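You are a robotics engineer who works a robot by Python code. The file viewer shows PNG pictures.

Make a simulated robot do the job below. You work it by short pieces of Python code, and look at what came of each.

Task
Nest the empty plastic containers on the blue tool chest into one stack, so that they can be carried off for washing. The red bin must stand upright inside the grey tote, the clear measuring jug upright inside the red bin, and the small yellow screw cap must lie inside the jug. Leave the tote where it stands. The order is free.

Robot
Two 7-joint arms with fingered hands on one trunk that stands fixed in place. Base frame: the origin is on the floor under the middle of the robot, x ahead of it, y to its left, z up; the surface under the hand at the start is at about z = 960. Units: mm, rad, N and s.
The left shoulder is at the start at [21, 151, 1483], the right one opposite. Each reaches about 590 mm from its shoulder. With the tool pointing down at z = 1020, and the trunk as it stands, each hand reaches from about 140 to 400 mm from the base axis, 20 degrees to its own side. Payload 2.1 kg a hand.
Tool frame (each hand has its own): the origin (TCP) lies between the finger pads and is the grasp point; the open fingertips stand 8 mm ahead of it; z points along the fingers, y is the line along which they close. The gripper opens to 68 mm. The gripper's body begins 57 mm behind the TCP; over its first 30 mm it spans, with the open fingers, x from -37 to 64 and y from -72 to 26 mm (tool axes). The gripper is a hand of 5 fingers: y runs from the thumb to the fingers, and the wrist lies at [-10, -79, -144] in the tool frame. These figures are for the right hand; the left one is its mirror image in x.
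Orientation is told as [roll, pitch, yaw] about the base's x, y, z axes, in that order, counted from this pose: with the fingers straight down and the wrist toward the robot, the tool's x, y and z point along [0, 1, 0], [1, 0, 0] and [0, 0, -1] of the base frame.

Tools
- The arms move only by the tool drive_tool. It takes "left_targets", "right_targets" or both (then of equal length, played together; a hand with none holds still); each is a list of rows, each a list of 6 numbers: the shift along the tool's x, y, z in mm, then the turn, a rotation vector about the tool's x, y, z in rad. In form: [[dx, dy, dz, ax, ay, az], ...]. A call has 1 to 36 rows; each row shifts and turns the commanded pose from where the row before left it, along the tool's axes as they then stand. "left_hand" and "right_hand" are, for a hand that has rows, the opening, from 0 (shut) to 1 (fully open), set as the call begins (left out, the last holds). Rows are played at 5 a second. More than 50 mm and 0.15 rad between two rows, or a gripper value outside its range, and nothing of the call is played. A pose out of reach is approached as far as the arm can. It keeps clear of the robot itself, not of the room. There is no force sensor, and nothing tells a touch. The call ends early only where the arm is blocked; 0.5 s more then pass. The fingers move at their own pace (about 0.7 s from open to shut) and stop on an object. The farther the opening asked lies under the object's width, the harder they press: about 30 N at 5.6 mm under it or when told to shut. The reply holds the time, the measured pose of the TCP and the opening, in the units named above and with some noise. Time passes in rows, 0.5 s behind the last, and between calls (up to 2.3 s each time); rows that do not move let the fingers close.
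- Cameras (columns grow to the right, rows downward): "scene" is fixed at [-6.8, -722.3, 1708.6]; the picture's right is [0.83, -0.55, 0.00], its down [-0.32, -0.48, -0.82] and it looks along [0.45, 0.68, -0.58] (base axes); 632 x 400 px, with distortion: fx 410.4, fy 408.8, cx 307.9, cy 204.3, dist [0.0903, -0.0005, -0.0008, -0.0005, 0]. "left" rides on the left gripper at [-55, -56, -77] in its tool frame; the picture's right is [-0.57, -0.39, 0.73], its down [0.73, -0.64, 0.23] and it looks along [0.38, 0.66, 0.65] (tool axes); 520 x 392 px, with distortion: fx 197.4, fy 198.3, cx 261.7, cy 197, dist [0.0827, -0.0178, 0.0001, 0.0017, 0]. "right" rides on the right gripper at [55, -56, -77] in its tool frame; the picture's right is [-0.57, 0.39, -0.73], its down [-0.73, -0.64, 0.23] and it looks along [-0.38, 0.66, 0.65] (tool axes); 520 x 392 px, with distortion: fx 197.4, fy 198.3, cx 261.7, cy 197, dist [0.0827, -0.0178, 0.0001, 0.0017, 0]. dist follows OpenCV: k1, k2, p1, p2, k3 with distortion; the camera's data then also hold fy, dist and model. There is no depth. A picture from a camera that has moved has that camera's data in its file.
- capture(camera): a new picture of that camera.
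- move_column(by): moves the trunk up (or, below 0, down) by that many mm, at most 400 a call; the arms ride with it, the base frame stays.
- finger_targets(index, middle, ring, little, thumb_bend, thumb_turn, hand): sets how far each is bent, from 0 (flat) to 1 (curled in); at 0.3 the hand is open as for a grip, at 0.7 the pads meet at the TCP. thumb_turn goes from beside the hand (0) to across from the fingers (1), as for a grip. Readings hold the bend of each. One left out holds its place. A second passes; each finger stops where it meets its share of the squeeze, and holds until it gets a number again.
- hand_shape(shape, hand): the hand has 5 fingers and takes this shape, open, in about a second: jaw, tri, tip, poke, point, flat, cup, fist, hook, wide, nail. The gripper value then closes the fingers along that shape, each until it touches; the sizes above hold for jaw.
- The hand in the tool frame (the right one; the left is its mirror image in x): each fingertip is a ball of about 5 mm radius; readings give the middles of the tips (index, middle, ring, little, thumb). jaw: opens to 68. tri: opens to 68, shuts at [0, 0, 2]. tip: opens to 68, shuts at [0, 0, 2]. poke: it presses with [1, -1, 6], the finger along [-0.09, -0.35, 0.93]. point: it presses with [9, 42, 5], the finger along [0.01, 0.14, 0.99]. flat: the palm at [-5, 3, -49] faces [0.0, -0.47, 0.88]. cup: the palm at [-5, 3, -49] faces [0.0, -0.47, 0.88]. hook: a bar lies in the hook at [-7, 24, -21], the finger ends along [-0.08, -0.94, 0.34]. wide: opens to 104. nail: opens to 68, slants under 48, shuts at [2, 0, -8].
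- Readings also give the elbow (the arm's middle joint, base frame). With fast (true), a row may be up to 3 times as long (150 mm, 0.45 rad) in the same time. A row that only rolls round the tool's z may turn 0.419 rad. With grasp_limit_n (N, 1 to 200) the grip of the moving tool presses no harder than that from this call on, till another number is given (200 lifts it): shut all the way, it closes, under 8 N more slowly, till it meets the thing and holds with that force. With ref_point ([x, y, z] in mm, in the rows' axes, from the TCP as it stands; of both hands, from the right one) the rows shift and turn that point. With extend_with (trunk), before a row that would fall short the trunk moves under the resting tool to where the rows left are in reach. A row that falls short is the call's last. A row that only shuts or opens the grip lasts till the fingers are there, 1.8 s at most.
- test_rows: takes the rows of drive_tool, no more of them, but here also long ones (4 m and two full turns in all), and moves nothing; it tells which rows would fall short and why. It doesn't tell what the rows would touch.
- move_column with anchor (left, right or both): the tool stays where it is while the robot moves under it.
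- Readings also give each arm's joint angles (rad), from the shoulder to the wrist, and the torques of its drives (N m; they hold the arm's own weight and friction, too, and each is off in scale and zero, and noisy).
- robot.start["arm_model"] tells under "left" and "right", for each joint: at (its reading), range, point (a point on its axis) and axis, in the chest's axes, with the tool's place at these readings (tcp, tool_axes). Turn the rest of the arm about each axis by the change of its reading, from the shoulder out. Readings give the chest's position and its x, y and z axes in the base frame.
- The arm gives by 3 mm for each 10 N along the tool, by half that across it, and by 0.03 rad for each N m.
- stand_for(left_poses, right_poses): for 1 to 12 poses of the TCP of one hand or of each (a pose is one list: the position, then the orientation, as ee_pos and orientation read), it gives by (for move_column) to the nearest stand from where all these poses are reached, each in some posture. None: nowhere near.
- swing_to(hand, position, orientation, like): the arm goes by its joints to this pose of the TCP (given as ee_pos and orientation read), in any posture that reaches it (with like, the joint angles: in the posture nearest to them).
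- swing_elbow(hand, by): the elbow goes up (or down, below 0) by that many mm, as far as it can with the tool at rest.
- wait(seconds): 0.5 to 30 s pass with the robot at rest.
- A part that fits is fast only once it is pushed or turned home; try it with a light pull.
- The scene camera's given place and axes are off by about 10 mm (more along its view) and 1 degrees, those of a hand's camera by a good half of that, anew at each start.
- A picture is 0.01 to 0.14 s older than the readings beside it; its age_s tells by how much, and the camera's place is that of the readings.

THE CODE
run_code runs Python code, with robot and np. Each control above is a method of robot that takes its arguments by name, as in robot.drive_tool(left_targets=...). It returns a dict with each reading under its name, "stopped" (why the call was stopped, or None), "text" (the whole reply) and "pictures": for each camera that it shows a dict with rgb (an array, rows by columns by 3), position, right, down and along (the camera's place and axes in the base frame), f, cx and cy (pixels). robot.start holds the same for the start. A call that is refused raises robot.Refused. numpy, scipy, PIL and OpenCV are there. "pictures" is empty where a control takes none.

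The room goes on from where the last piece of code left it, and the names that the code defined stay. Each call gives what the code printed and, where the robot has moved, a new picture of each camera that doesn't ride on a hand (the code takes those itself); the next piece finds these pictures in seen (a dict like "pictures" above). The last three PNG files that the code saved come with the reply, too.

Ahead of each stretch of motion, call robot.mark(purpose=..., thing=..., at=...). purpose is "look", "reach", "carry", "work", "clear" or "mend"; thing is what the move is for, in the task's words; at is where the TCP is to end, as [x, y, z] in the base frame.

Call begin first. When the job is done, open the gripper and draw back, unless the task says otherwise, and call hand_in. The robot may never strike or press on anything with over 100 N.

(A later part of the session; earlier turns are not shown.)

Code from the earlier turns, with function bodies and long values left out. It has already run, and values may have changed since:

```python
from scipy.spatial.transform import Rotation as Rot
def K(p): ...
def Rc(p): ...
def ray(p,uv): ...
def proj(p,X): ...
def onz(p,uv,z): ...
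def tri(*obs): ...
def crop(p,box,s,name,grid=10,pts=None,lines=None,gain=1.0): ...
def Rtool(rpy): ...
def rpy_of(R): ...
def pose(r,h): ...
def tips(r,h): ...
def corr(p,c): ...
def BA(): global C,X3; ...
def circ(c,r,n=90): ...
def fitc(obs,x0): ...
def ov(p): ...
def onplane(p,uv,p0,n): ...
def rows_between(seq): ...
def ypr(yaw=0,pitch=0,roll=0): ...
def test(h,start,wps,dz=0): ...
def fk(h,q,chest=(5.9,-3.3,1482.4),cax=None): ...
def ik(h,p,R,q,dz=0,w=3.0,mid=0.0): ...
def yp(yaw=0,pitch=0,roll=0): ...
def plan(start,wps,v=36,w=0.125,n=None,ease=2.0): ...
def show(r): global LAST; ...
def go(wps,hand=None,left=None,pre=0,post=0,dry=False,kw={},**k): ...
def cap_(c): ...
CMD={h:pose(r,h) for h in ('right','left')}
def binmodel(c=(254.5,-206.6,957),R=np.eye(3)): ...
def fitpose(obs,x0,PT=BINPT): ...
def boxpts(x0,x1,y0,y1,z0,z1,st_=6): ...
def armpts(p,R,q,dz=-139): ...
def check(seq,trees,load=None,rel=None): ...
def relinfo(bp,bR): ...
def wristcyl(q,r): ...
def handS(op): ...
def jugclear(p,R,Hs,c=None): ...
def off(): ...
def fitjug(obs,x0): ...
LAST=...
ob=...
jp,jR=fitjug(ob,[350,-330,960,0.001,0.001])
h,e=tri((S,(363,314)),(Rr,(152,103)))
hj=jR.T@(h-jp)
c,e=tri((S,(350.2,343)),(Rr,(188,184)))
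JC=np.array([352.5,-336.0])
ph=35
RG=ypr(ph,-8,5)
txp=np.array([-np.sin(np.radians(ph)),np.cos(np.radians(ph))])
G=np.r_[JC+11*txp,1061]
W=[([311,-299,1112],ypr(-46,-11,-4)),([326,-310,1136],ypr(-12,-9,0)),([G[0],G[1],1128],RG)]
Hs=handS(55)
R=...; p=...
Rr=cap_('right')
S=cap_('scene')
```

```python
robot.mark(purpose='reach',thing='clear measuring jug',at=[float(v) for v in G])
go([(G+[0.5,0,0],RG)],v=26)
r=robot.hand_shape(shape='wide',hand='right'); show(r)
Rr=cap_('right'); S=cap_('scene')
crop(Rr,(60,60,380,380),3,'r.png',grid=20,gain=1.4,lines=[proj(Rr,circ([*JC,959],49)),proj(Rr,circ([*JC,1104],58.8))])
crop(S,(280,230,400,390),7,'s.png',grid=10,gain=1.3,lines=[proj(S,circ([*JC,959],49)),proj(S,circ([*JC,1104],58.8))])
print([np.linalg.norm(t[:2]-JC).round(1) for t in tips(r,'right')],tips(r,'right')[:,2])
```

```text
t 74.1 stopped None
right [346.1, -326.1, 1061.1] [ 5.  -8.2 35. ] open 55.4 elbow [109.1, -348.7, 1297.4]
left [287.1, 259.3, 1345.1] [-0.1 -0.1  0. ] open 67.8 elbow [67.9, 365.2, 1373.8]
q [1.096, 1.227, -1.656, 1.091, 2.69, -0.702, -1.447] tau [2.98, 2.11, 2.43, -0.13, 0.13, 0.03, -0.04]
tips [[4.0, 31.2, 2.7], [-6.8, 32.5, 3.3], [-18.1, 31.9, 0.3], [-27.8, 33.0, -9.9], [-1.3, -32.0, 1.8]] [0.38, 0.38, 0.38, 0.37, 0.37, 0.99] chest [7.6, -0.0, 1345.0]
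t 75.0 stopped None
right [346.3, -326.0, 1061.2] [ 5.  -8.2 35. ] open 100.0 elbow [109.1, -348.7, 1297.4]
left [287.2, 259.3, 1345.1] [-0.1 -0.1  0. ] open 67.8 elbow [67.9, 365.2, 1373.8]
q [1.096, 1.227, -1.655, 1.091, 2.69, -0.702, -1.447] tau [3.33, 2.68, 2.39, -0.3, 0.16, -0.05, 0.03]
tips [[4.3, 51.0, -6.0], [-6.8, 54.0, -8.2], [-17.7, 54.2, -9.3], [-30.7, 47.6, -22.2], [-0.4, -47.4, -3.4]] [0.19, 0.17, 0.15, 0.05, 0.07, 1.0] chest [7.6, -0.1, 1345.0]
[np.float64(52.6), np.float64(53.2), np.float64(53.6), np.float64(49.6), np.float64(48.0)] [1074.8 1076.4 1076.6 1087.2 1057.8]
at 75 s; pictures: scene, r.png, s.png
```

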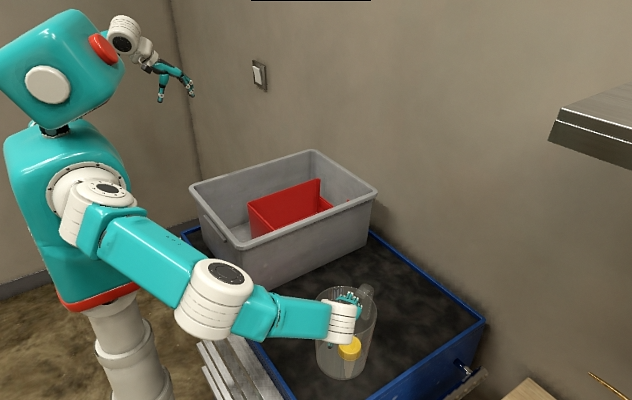

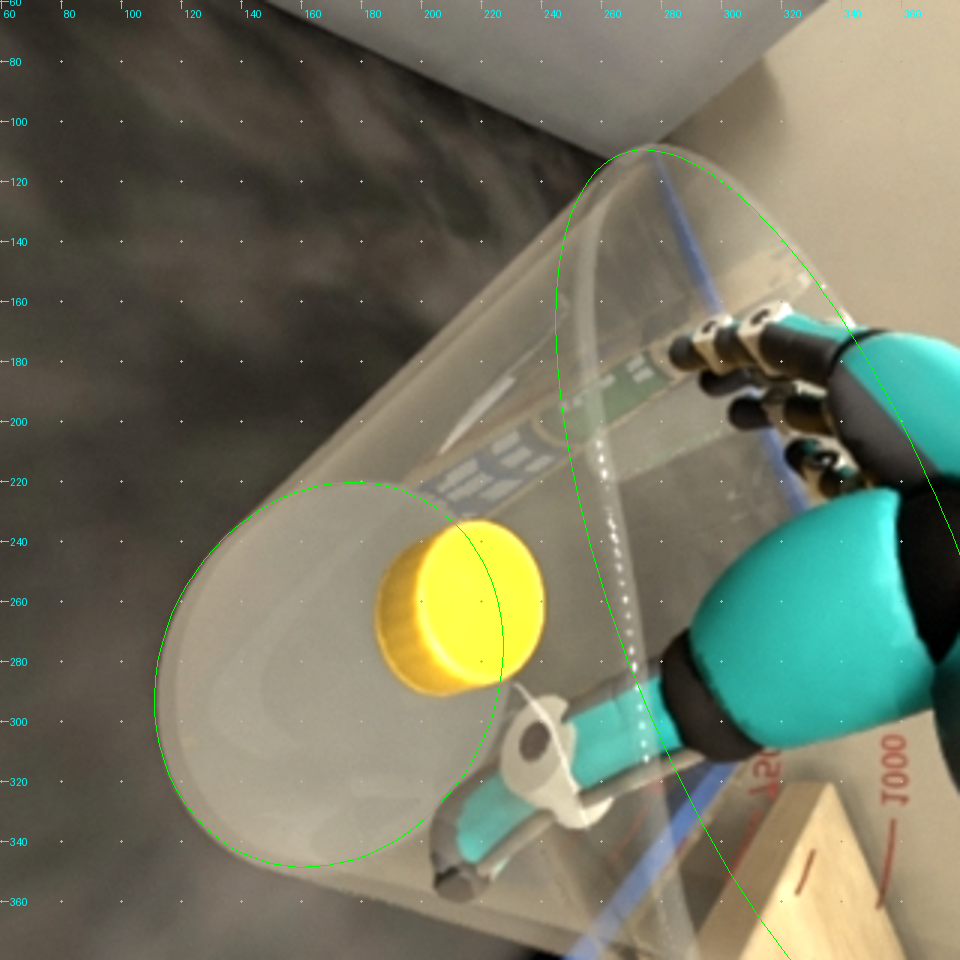

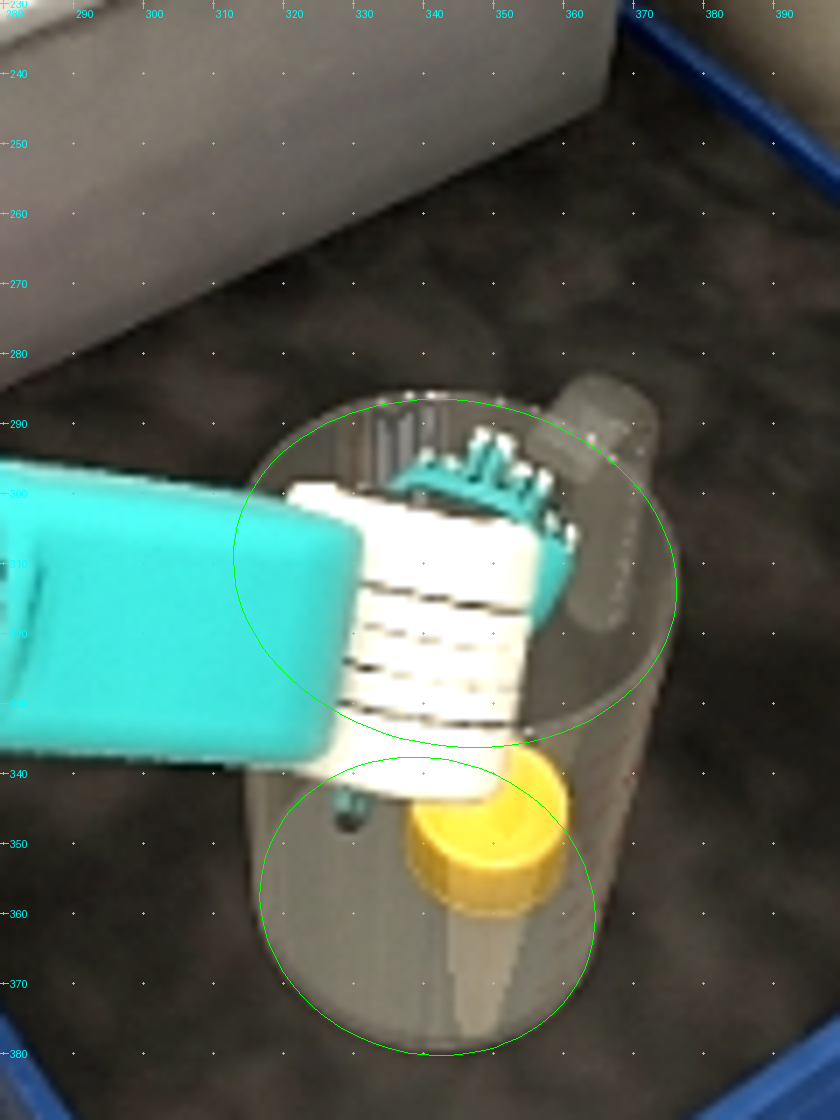

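```python
R_before=Rr
robot.mark(purpose='carry',thing='clear measuring jug',at=[453,43,1068])
go([(G+[0.5,0,26],RG)],v=12)
Ra=cap_('right')
r=robot.wait(seconds=1.5); show(r)
Rr=cap_('right'); S=cap_('scene')
ln=[proj(R_before,circ([*JC,959],49)),proj(R_before,circ([*JC,1104],58.8))]
crop(Ra,(60,60,380,380),3,'l.png',grid=20,gain=1.4,lines=ln)
crop(Rr,(60,60,380,380),3,'r.png',grid=20,gain=1.4,lines=ln)
crop(S,(280,230,400,390),7,'s.png',grid=10,gain=1.3,lines=[proj(S,circ([*JC,985],49)),proj(S,circ([*JC,1130],58.8))])
def capc(p):
    a=p['rgb'].astype(int); m=(a[...,0]>120)&(a[...,0]-a[...,2]>85)&(a[...,1]>0.6*a[...,0]); m[:,260:]=0; m[:200]=0; v,u=np.nonzero(m); return u.mean().round(1),v.mean().round(1),len(u)
print(capc(R_before),capc(Ra),capc(Rr))
```

```text
t 76.5 stopped None
right [347.5, -325.1, 1086.3] [ 4.9 -8.1 35.1] open 103.9 elbow [98.3, -355.5, 1302.5]
left [287.1, 259.3, 1345.1] [-0.1 -0.1  0. ] open 67.8 elbow [66.1, 365.4, 1372.4]
q [1.154, 1.302, -1.604, 1.201, 2.534, -0.724, -1.285] tau [3.09, 2.07, 2.65, -0.16, 0.16, -0.02, -0.04]
tips [[4.6, 56.5, -11.4], [-6.8, 56.3, -9.0], [-19.3, 57.8, -11.9], [-32.4, 51.8, -26.2], [1.2, -55.5, -10.7]] [0.11, 0.13, 0.09, 0.0, 0.0, 1.0] chest [7.7, 0.0, 1340.9]
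t 78.0 stopped None
right [347.4, -325.2, 1086.2] [ 5.  -8.  35.1] open 103.9 elbow [98.3, -355.5, 1302.5]
left [287.1, 259.3, 1345.1] [-0.1 -0.1  0. ] open 67.8 elbow [66.1, 365.4, 1372.4]
q [1.154, 1.302, -1.604, 1.201, 2.534, -0.724, -1.285] tau [3.18, 2.2, 2.52, -0.17, 0.14, -0.01, 0.02]
tips [[3.2, 56.2, -10.7], [-6.8, 56.3, -9.0], [-19.3, 57.8, -11.9], [-32.4, 51.8, -26.2], [0.1, -56.5, -10.6]] [0.11, 0.14, 0.1, 0.0, 0.0, 1.0] chest [7.6, 0.0, 1340.9]
(np.float64(214.1), np.float64(263.0), 2439) (np.float64(163.9), np.float64(321.7), 4047) (np.float64(163.8), np.float64(321.6), 4041)
at 78 s; pictures: scene, l.png, r.png, s.png
```

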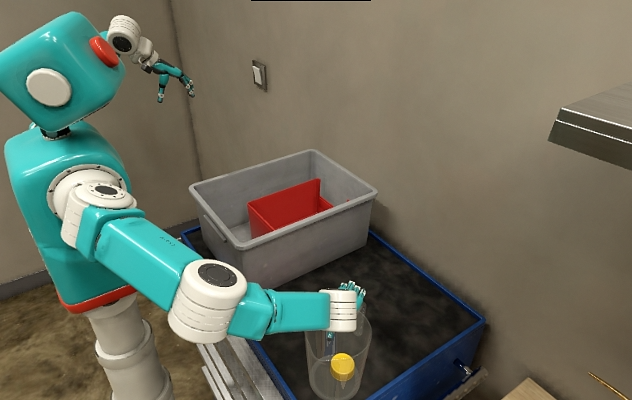

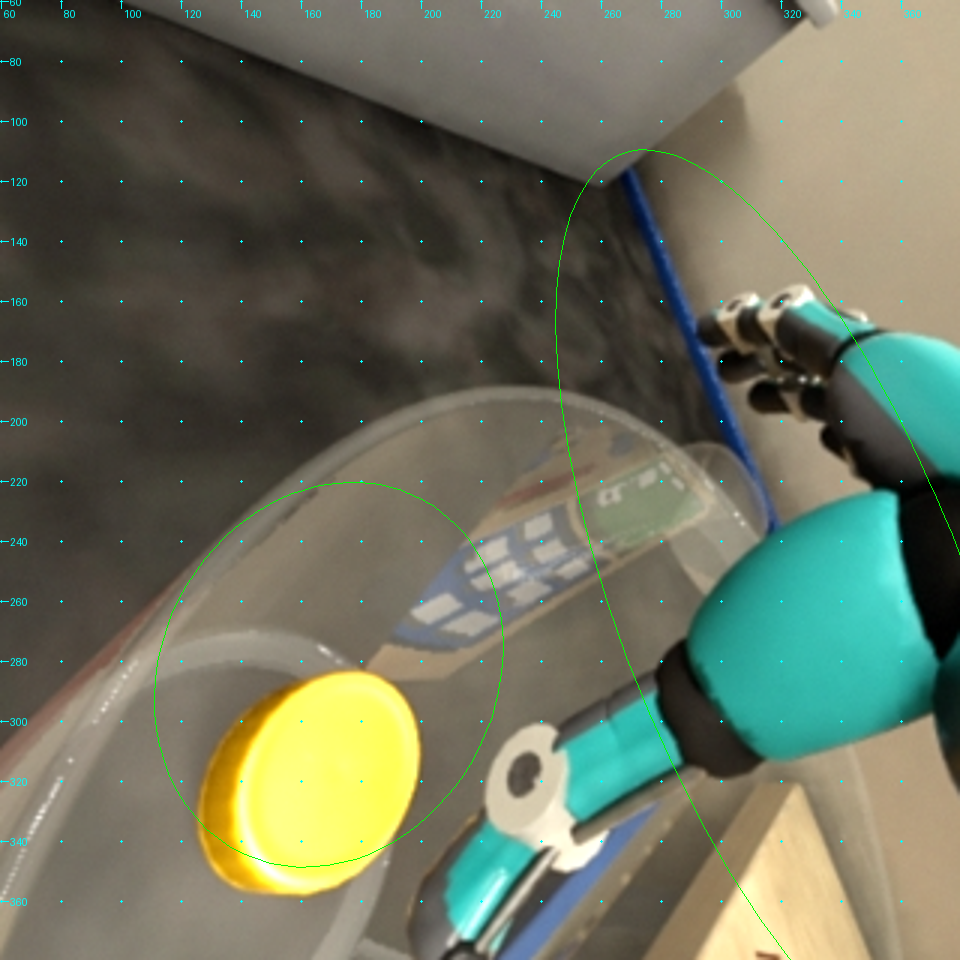

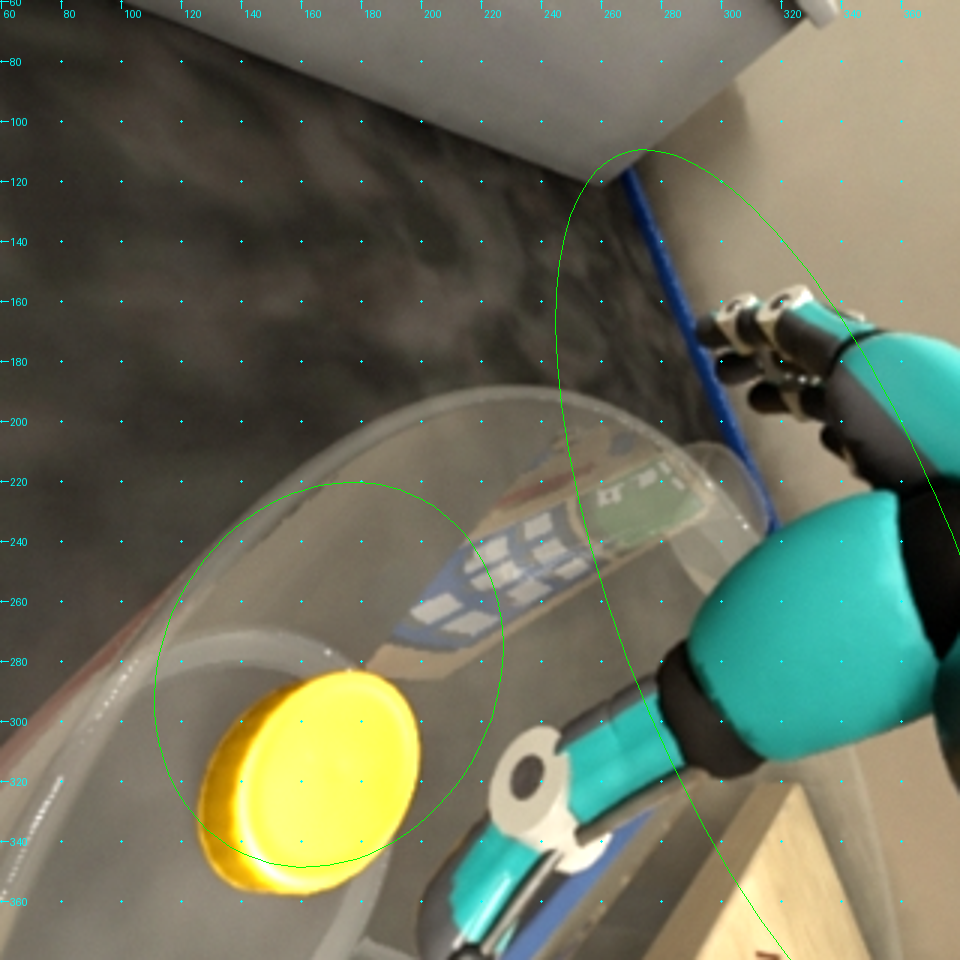

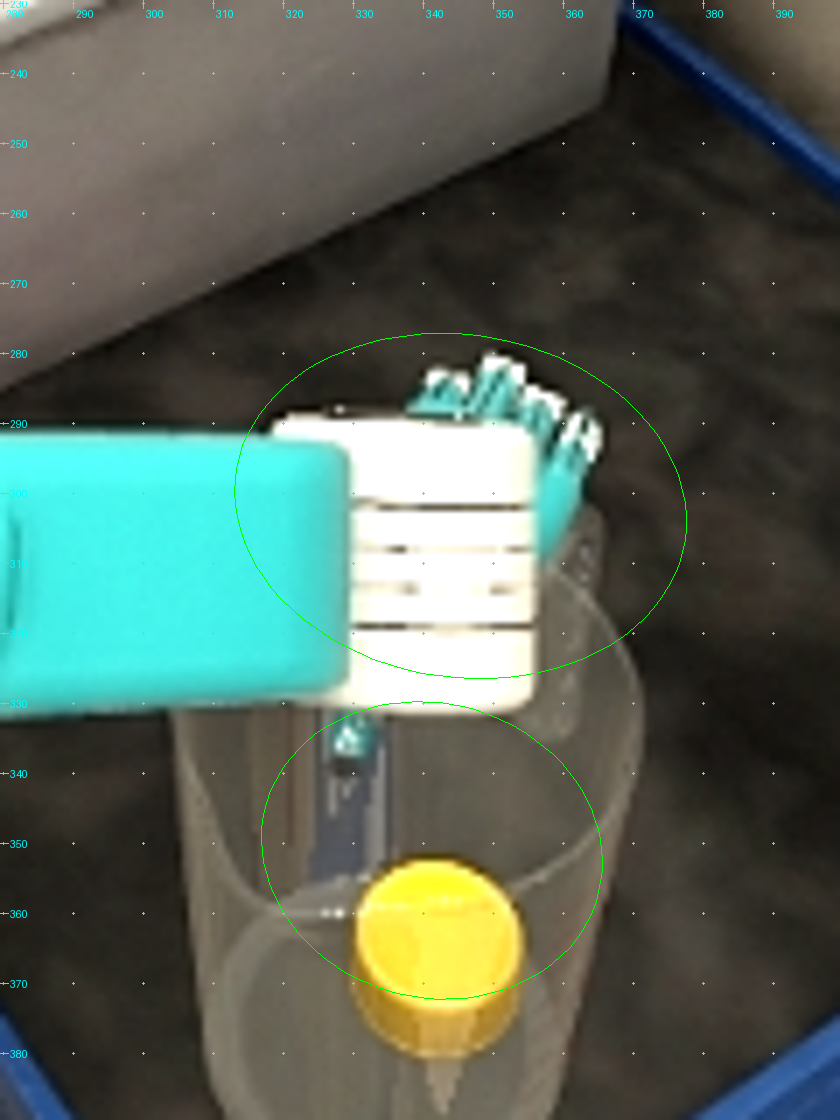

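```python
S=cap_('scene'); Rr=cap_('right')
crop(S,(290,285,390,400),9,'s.png',grid=10,gain=1.5)
crop(Rr,(20,160,400,392),3,'r.png',grid=20,gain=1.3)
```

```text
at 78 s; pictures: s.png, r.png
```

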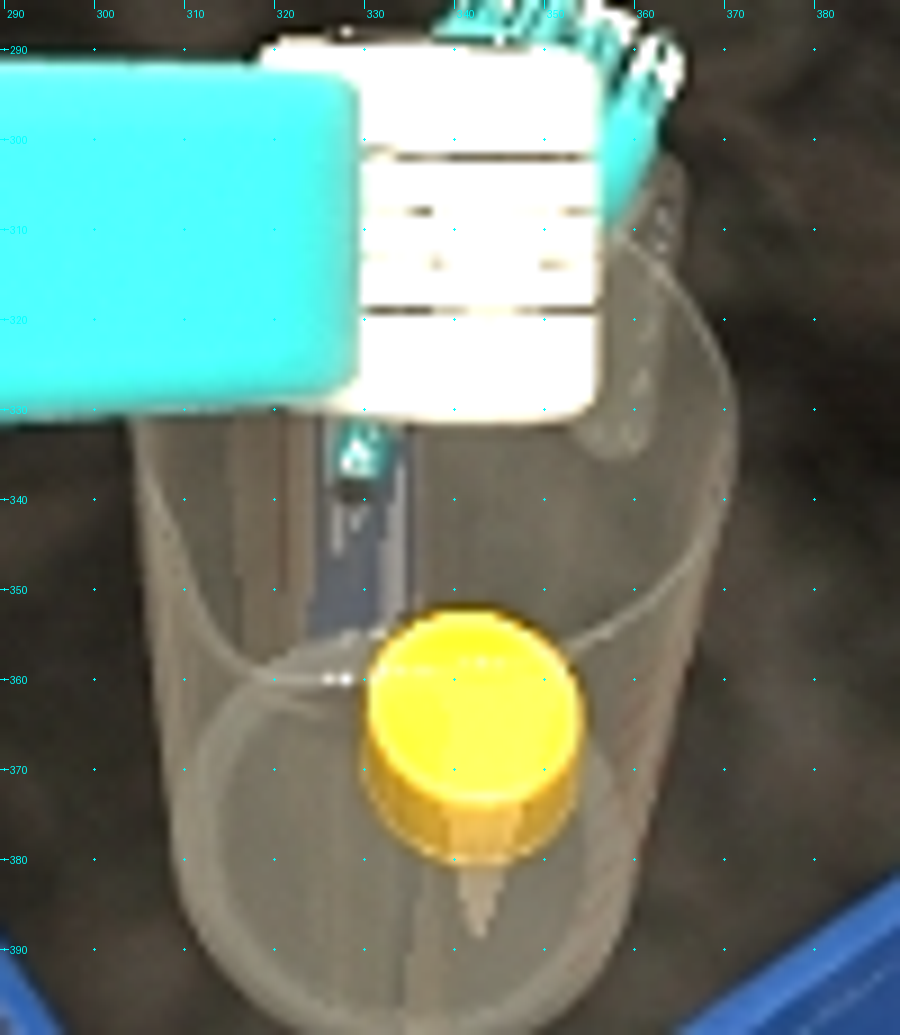

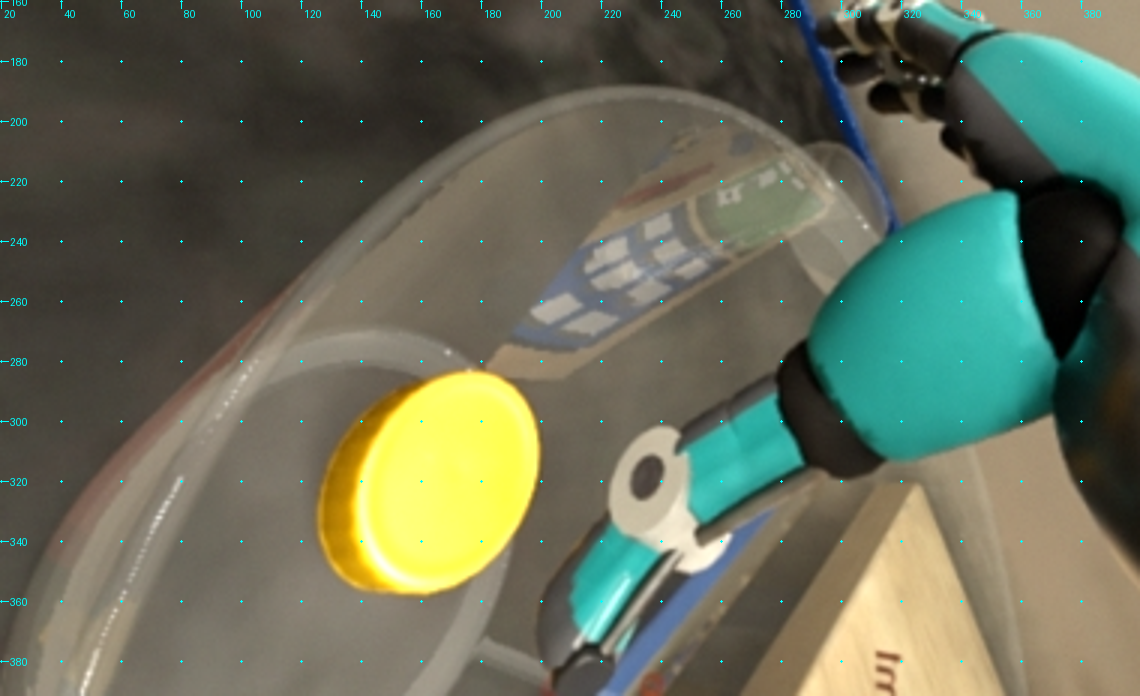

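```python
ob=[(S,'t',u) for u in [(361,313),(368,321),(371.3,332),(368,344),(360,353),(354,356.3),(304.7,334)]]+[(S,'b',u) for u in [(311,387),(320,396.5),(351,396.5),(358,387),(318,359.5),(328,355.5),(312,367)]]+[(Rr,'b',u) for u in [(145,269),(120,272),(170,276),(189,340),(181,372),(166,391)]]+[(Rr,'t',u) for u in [(233,189),(200,194),(170,208),(140,234),(110,272),(92,297),(80,320),(260,194),(285,208),(308,235),(346,322),(359,380)]]
jp,jR=fitjug(ob,[315,-360,960,0.001,0.001])
JC=(jp+jR[:,2]*80)[:2]
for z in (995,1000): h=onz(S,(358,330.5),z); print('handle dir',np.degrees(np.arctan2(*(h[:2]-JC)[::-1])),np.linalg.norm(h[:2]-JC))
for z in (1090,): h=onz(Rr,(303,218),z); print('handle dir',np.degrees(np.arctan2(*(h[:2]-JC)[::-1])),np.linalg.norm(h[:2]-JC))
h=onz(S,(320,360),1104); print('spout dir',np.degrees(np.arctan2(*(h[:2]-JC)[::-1]))+180,np.linalg.norm(h[:2]-JC))
print(JC,[ (np.linalg.norm(t[:2]-JC).round(1),t[2].round()) for t in tips(LAST,'right')])
```

```text
jug [ 315.9 -362.8  957. ] [-0.3  0.1] [0.3 0.2 0.5 0.4 0.9 1.  0.4 0.5 0.5 0.5 0.2 0.6 0.4 0.  0.2 0.6 0.5 0.1
 3.1 0.4 1.4 0.9 0.7 0.4 1.  1.2 0.6 0.7 0.4 0.7 0.5 1.3]
handle dir 22.882654010158426 97.50720796407015
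handle dir 21.972668476163353 93.78468109080312
handle dir 24.334434794113452 87.8061658207643
spout dir 28.284452015394464 71.14129466007978
[ 316.  -362.3] [(np.float64(102.2), np.float64(1105.0)), (np.float64(101.7), np.float64(1102.0)), (np.float64(103.1), np.float64(1104.0)), (np.float64(97.6), np.float64(1116.0)), (np.float64(15.5), np.float64(1089.0))]
at 78 s; pictures: none, as the robot has not moved
```

```python
ph=-17; u=np.array([np.cos(np.radians(ph)),np.sin(np.radians(ph))]); tx=np.array([-u[1],u[0]])
G=np.r_[JC-59*u-10*tx,1070.5]; RG=ypr(ph,-8,-3); print(G)
c=CMD['right'][0]
W0=[(c+[-4,-3,44],ypr(32,-8,4))]
W=[([295,-345,1136],ypr(5,-8,0)),([G[0]-2,G[1],1120],RG),(G,RG)]
for py in (-25,-30,-35):
    u2=np.array([np.cos(np.radians(py+10)),np.sin(np.radians(py+10))]); T=np.array([462,32])-60*u2
    print(py,T,test('right',CMD['right'],W0+W+[([G[0]+10,G[1],1200],ypr(ph,-12,-3)),([320,-230,1295],ypr(-20,-12,-3)),([380,-60,1300],ypr(py,-12,-3)),([*T,1280],ypr(py,-12,-3)),([*T,1180],ypr(py,-12,-3)),([*T,1077],ypr(py,-10,-3))]).split('\n')[0])
robot.mark(purpose='mend',thing='clear measuring jug',at=[float(v) for v in G])
go(W0,v=28)
go(W,hand=0.53,v=28,w=.14,kw=dict(grasp_limit_n=14))
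Rr=cap_('right'); S=cap_('scene')
crop(Rr,(100,40,420,330),3,'r.png',grid=20,lines=[proj(Rr,circ([*JC,958],49)),proj(Rr,circ([*JC,1103.5],59))],gain=1.3)
crop(S,(250,270,400,400),7,'s.png',grid=10,lines=[proj(S,circ([*JC,1103.5],59))],gain=1.3)
p,R=pose(LAST,'right'); print('axis in tool',R.T@(np.r_[JC,p[2]]-p))
```

```text
[ 256.7 -354.6 1070.5]
-25 [404.   47.5] every row is in reach
-30 [405.6  52.5] every row is in reach
-35 [407.6  57.4] every row is in reach
t 79.4 stopped None
right [341.5, -328.0, 1128.7] [ 4.1 -7.8 32. ] open 103.9 elbow [75.8, -367.7, 1325.8]
left [287.3, 259.2, 1345.0] [-0.1 -0.1  0. ] open 67.8 elbow [68.2, 364.6, 1374.9]
q [1.295, 1.44, -1.599, 1.405, 2.314, -0.724, -1.004] tau [2.51, 1.45, 2.85, -0.27, 0.13, -0.04, 0.04]
tips [[3.2, 56.2, -10.7], [-6.8, 56.3, -9.0], [-19.3, 57.8, -11.9], [-32.4, 51.8, -26.2], [0.1, -56.5, -10.6]] [0.11, 0.14, 0.1, 0.0, 0.0, 1.0] chest [7.6, -0.1, 1340.9]
t 82.1 stopped None
right [253.1, -355.5, 1070.1] [ -3.2  -7.9 -16.8] open 56.4 elbow [5.1, -369.9, 1330.2]
left [286.6, 259.5, 1345.2] [-0.1 -0.1  0. ] open 67.8 elbow [68.2, 364.6, 1374.9]
q [1.384, 1.74, -2.1, 2.051, 0.115, -0.593, 1.55] tau [0.71, 0.45, 2.7, 0.1, -0.05, -0.06, -0.03]
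tips [[4.3, 31.6, 2.5], [-6.6, 32.0, 3.0], [-17.8, 32.8, -0.8], [-28.7, 32.5, -9.9], [0.5, -33.0, 1.9]] [0.37, 0.37, 0.37, 0.38, 0.36, 0.98] chest [6.3, -0.4, 1340.7]
axis in tool [12.1 61.6  7.9]
at 82 s; pictures: scene, r.png, s.png
```

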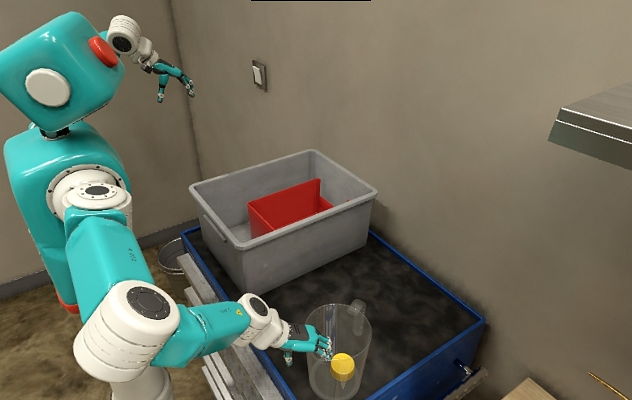

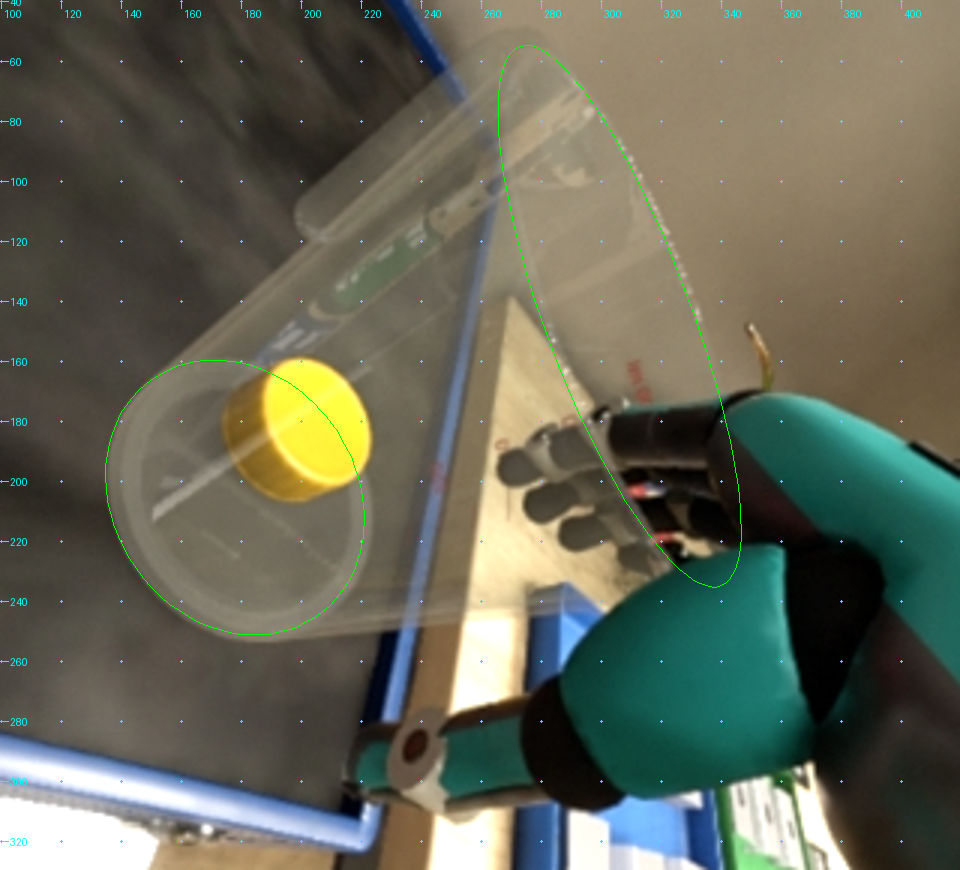

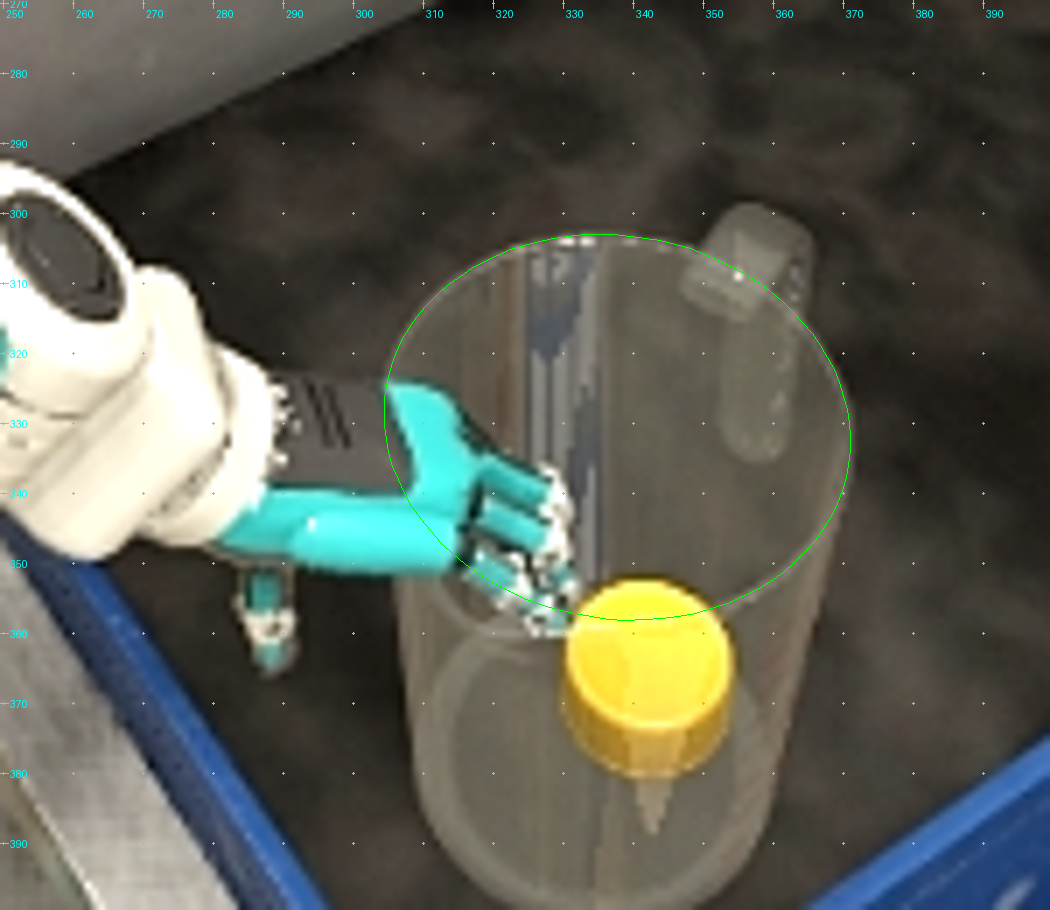

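```python
go([(CMD['right'][0]+np.r_[3*u,0],RG)],n=1)
r=robot.finger_targets(index=0.76,middle=0.60,ring=0.53,little=0.44,thumb_bend=0.78,thumb_turn=1.0,hand='right'); show(r)
Rr=cap_('right'); S=cap_('scene')
crop(Rr,(100,40,420,330),3,'r.png',grid=20,lines=[proj(Rr,circ([*JC,958],49)),proj(Rr,circ([*JC,1103.5],59))],gain=1.3)
crop(S,(250,270,400,400),7,'s.png',grid=10,lines=[proj(S,circ([*JC,1103.5],59))],gain=1.3)
p,R=pose(LAST,'right'); print('axis in tool',R.T@(np.r_[JC,p[2]]-p))
```

```text
t 82.6 stopped None
right [258.5, -354.1, 1069.8] [ -3.2  -8.  -16.8] open 56.4 elbow [10.1, -367.8, 1333.9]
left [287.3, 259.3, 1345.0] [-0.1 -0.1  0. ] open 67.8 elbow [65.9, 365.6, 1373.9]
q [1.384, 1.723, -2.094, 2.037, 0.127, -0.593, 1.546] tau [1.05, 1.21, 2.23, 0.41, -0.16, 0.01, 0.03]
tips [[4.3, 31.6, 2.5], [-6.6, 32.0, 3.0], [-17.8, 32.8, -0.8], [-28.7, 32.5, -9.9], [0.5, -33.0, 1.9]] [0.37, 0.37, 0.37, 0.38, 0.36, 0.98] chest [6.7, -0.5, 1340.7]
t 83.9 stopped None
right [258.2, -354.1, 1069.8] [ -3.2  -7.8 -16.8] open 0.0 elbow [10.1, -367.8, 1333.9]
left [287.0, 259.4, 1345.1] [-0.1 -0.1  0. ] open 67.8 elbow [65.9, 365.6, 1373.9]
q [1.384, 1.723, -2.094, 2.037, 0.127, -0.593, 1.548] tau [1.19, 0.98, 2.61, 0.15, -0.13, -0.03, 0.01]
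tips [[3.2, 12.0, 2.4], [-6.9, 15.1, 2.9], [-17.7, 19.9, 0.2], [-28.5, 28.1, -7.4], [2.3, 4.3, -1.1]] [0.63, 0.58, 0.52, 0.44, 0.78, 1.0] chest [6.3, -0.5, 1340.7]
axis in tool [ 9.2 57.2  7.4]
at 84 s; pictures: scene, r.png, s.png
```

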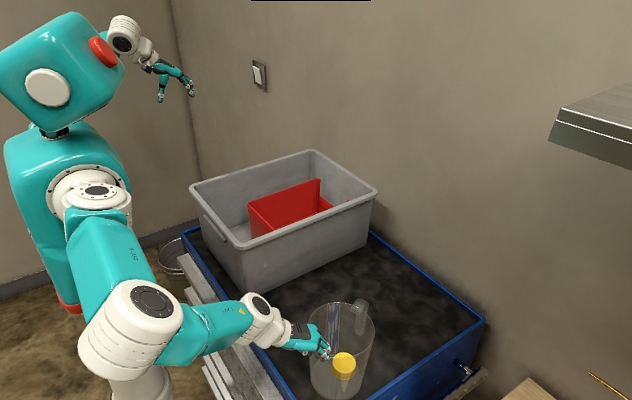

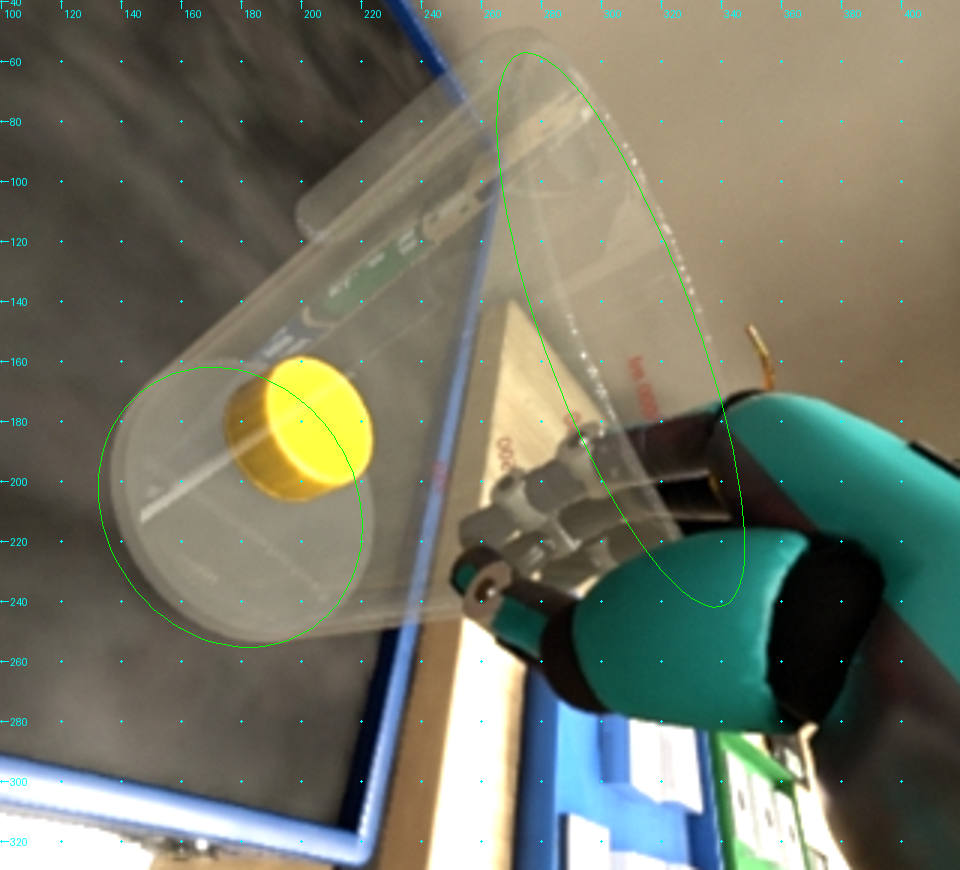

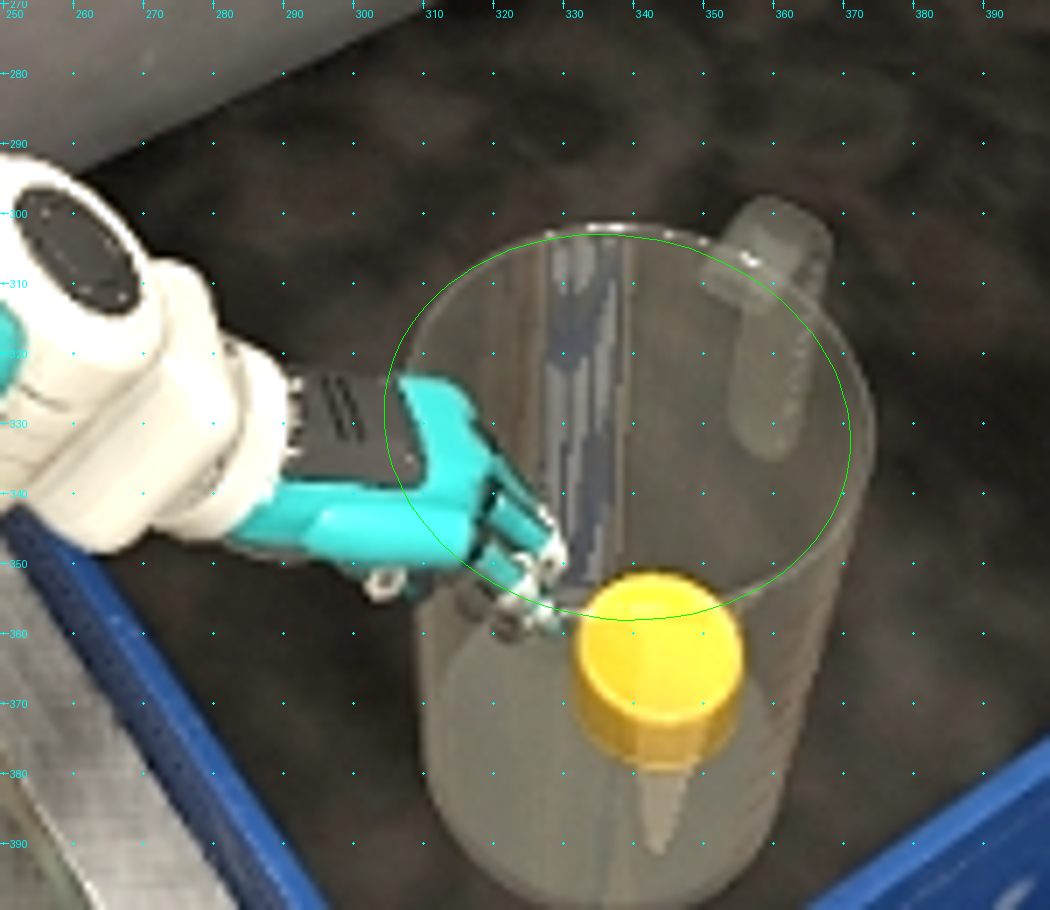

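```python
r=robot.finger_targets(middle=0.55,ring=0.47,little=0.36,hand='right'); show(r)
robot.mark(purpose='carry',thing='clear measuring jug',at=[408,57,1077])
go([(CMD['right'][0]+[0,2,22],ypr(ph-3,-10,-6))],v=10)
Ra=cap_('right')
r=robot.wait(seconds=1.5); show(r)
Rr=cap_('right'); S=cap_('scene')
crop(Ra,(80,10,400,300),3,'l.png',grid=20,gain=1.3)
crop(Rr,(80,10,400,300),3,'r.png',grid=20,gain=1.3)
crop(S,(250,260,400,400),7,'s.png',grid=10,gain=1.3)
```

```text
t 84.9 stopped None
right [258.4, -354.4, 1069.6] [ -3.2  -7.8 -16.8] open 0.0 elbow [10.1, -367.8, 1333.9]
left [287.1, 259.1, 1345.1] [-0.1 -0.1  0. ] open 67.8 elbow [65.9, 365.6, 1373.9]
q [1.384, 1.723, -2.094, 2.037, 0.126, -0.595, 1.55] tau [1.27, 1.31, 2.49, 0.54, -0.13, -0.01, 0.01]
tips [[5.9, 11.5, 2.0], [-7.3, 18.4, 1.8], [-17.5, 25.6, -0.1], [-27.9, 34.9, -12.3], [1.9, 2.8, -1.1]] [0.64, 0.55, 0.47, 0.35, 0.75, 1.0] chest [6.7, -0.7, 1340.7]
t 86.2 stopped None
right [258.9, -352.4, 1091.2] [ -6.   -9.7 -19.9] open 0.0 elbow [6.5, -368.2, 1333.0]
left [287.0, 259.2, 1345.1] [-0.1 -0.1  0. ] open 67.8 elbow [65.9, 365.6, 1373.9]
q [1.395, 1.761, -2.03, 2.155, 0.173, -0.77, 1.499] tau [1.68, 0.7, 3.23, 0.34, -0.22, -0.05, 0.02]
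tips [[6.4, 9.8, 0.9], [-7.3, 18.4, 1.8], [-17.5, 25.6, -0.1], [-27.8, 35.9, -12.7], [1.5, 0.9, -0.8]] [0.66, 0.55, 0.47, 0.35, 0.76, 1.0] chest [6.6, -0.6, 1340.7]
t 87.7 stopped None
right [259.1, -352.5, 1091.1] [ -6.   -9.7 -19.9] open 0.0 elbow [6.5, -368.2, 1333.0]
left [287.0, 259.2, 1345.1] [-0.1 -0.1  0. ] open 67.8 elbow [65.9, 365.6, 1373.9]
q [1.395, 1.759, -2.03, 2.154, 0.173, -0.77, 1.499] tau [1.48, 0.86, 3.11, 0.37, -0.26, -0.04, 0.03]
tips [[6.4, 9.8, 0.9], [-7.3, 18.4, 1.8], [-17.5, 25.6, -0.1], [-27.8, 35.9, -12.7], [1.5, 0.9, -0.8]] [0.66, 0.55, 0.47, 0.35, 0.76, 1.0] chest [6.7, -0.7, 1340.7]
at 88 s; pictures: scene, l.png, r.png, s.png
```

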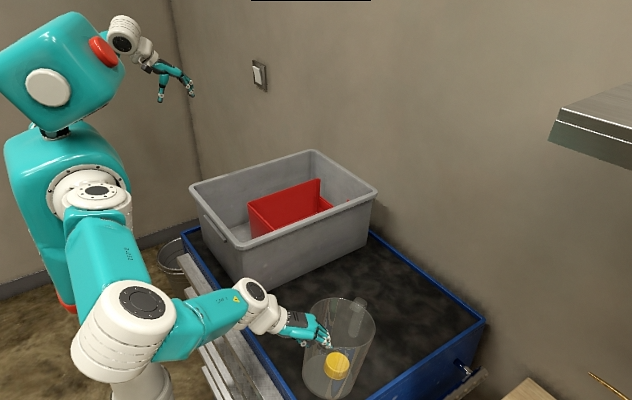

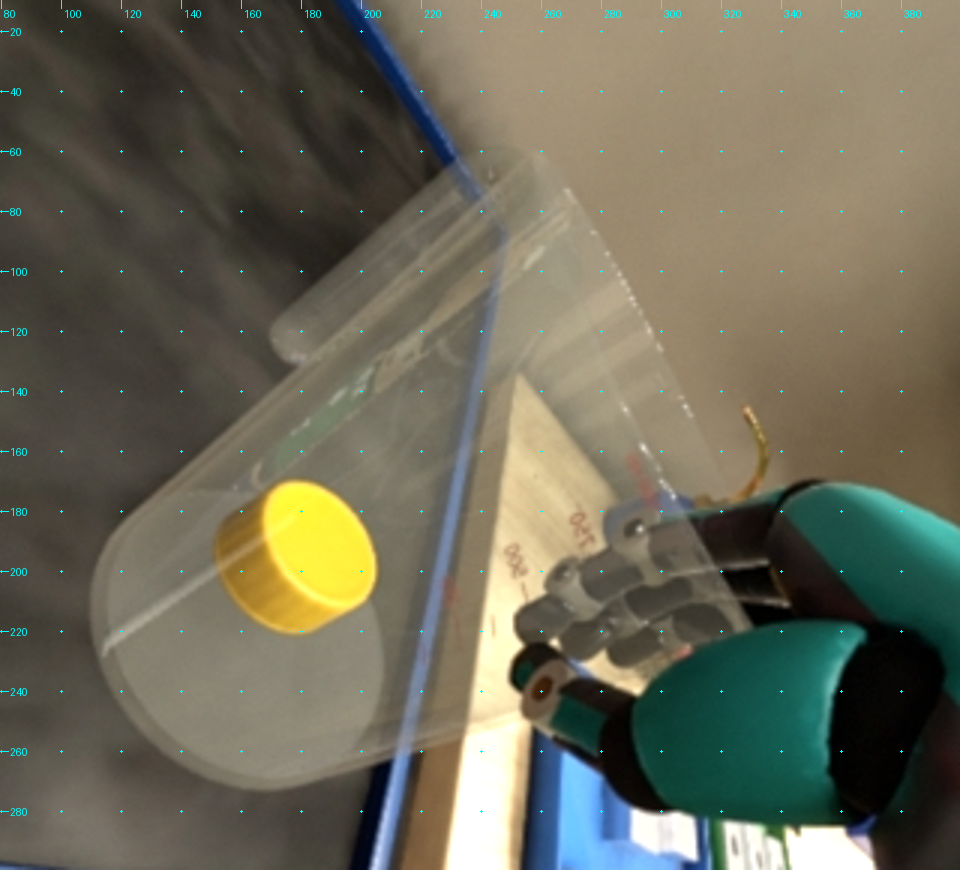

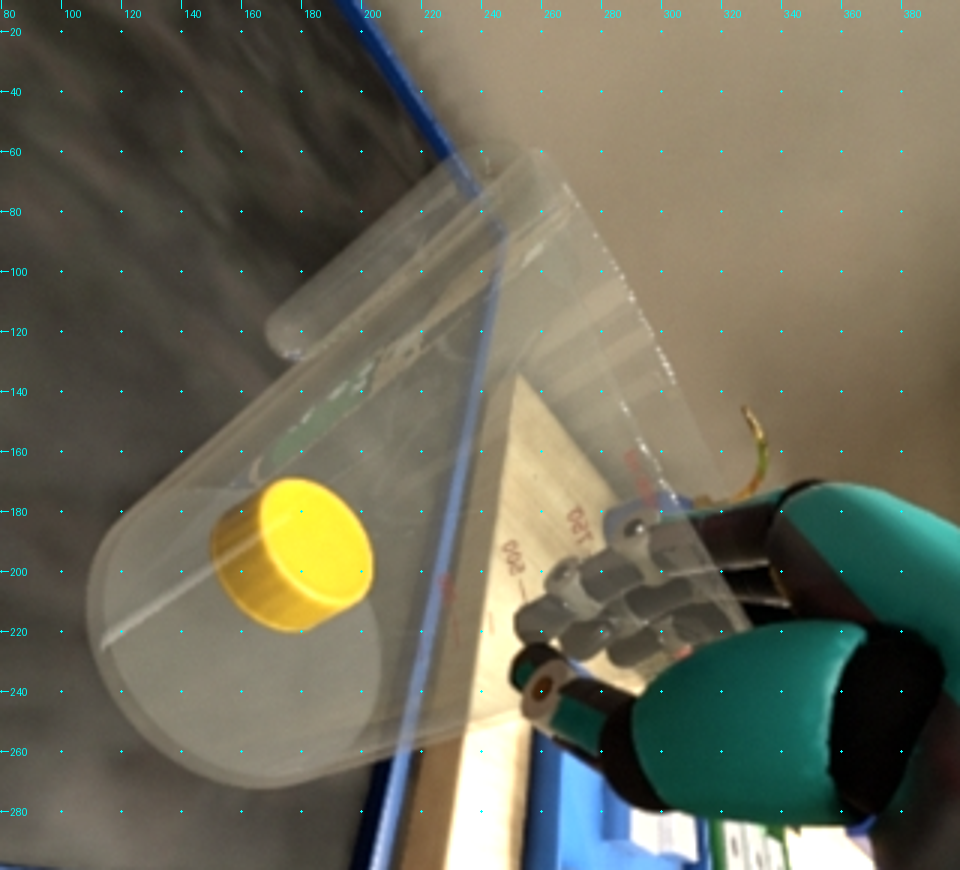

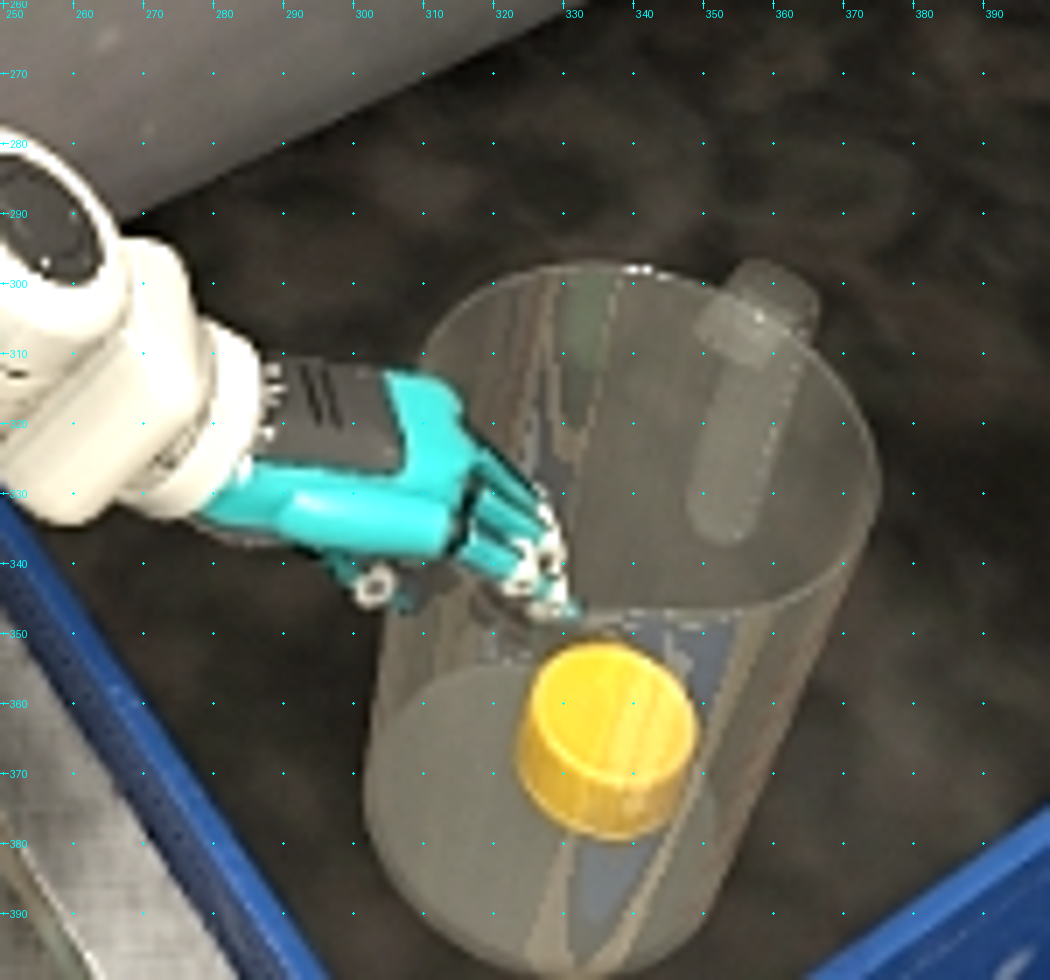

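```python
ob=[(S,'t',u) for u in [(334,297),(322,299.5),(313,305.5),(350,300.5),(362,307),(371,317),(375.3,328),(372,338),(364,344.5),(352,347)]]+[(S,'b',u) for u in [(301.5,372),(305,386),(315,395.5),(328,399.3),(342,396),(316,355),(306,360.5),(352,378)]]+[(Rr,'b',u) for u in [(108,210),(114,190),(114,238),(135,261),(165,273),(206,232),(203,210),(199,253)]]+[(Rr,'t',u) for u in [(269,73),(279,89),(290,108),(304,137),(288,146),(296,164),(304,176)]]
jp,jR=fitjug(ob,[305,-355,975,0.001,0.15])
p,R=pose(LAST,'right'); print('TCP in jug',jR.T@(p-jp),'lowest',(circ([0,0,0],49)@jR.T+jp)[:,2].min())
h,e=tri((S,(353,332)),(Rr,(178,119))); hj=jR.T@(h-jp); hd=np.degrees(np.arctan2(hj[1],hj[0])); print('handle end',hj,e,hd)
print('jug axis in tool',R.T@(jp+jR[:,2]*112-p), 'dir',(R.T@jR[:,2]).round(2)*100)
jRf=jR@Rot.from_euler('z',hd,degrees=True).as_matrix()
relR=R.T@jRf; relp=R.T@(jp-p); print('hand rpy for upright jug, handle +x',np.degrees(rpy_of(relR.T)))
print([np.linalg.norm((jR.T@(t-jp))[:2]).round(1) for t in tips(LAST,'right')])
crop(S,(250,260,400,400),7,'s.png',grid=10,gain=1.3,lines=[proj(S,circ([0,0,h_],r_)@jR.T+jp) for h_,r_ in [(146,58.8),(1,49)]])
```

```text
jug [ 298.3 -360.5  974.3] [ 0.  10.7] [0.2 0.3 0.3 0.2 0.1 0.1 1.2 1.  0.9 0.3 0.1 0.6 0.6 0.  0.8 0.8 0.8 0.5
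 0.1 0.5 0.3 0.4 1.3 1.4 3.  0.2 0.2 0.2 0.7 0.1 0.2 1.  0.3]
TCP in jug [-60.2   8.  107.5] lowest 965.1942218750232
handle end [90.  38.2 39.7] [0.3, 0.3] 22.99263520052565
jug axis in tool [14.6 57.1 15.2] dir [ -4.  34. -94.]
hand rpy for upright jug, handle +x [ -2.2 -19.8 -43.9]
[np.float64(50.0), np.float64(46.4), np.float64(47.2), np.float64(51.0), np.float64(59.8)]
at 88 s; pictures: s.png
```

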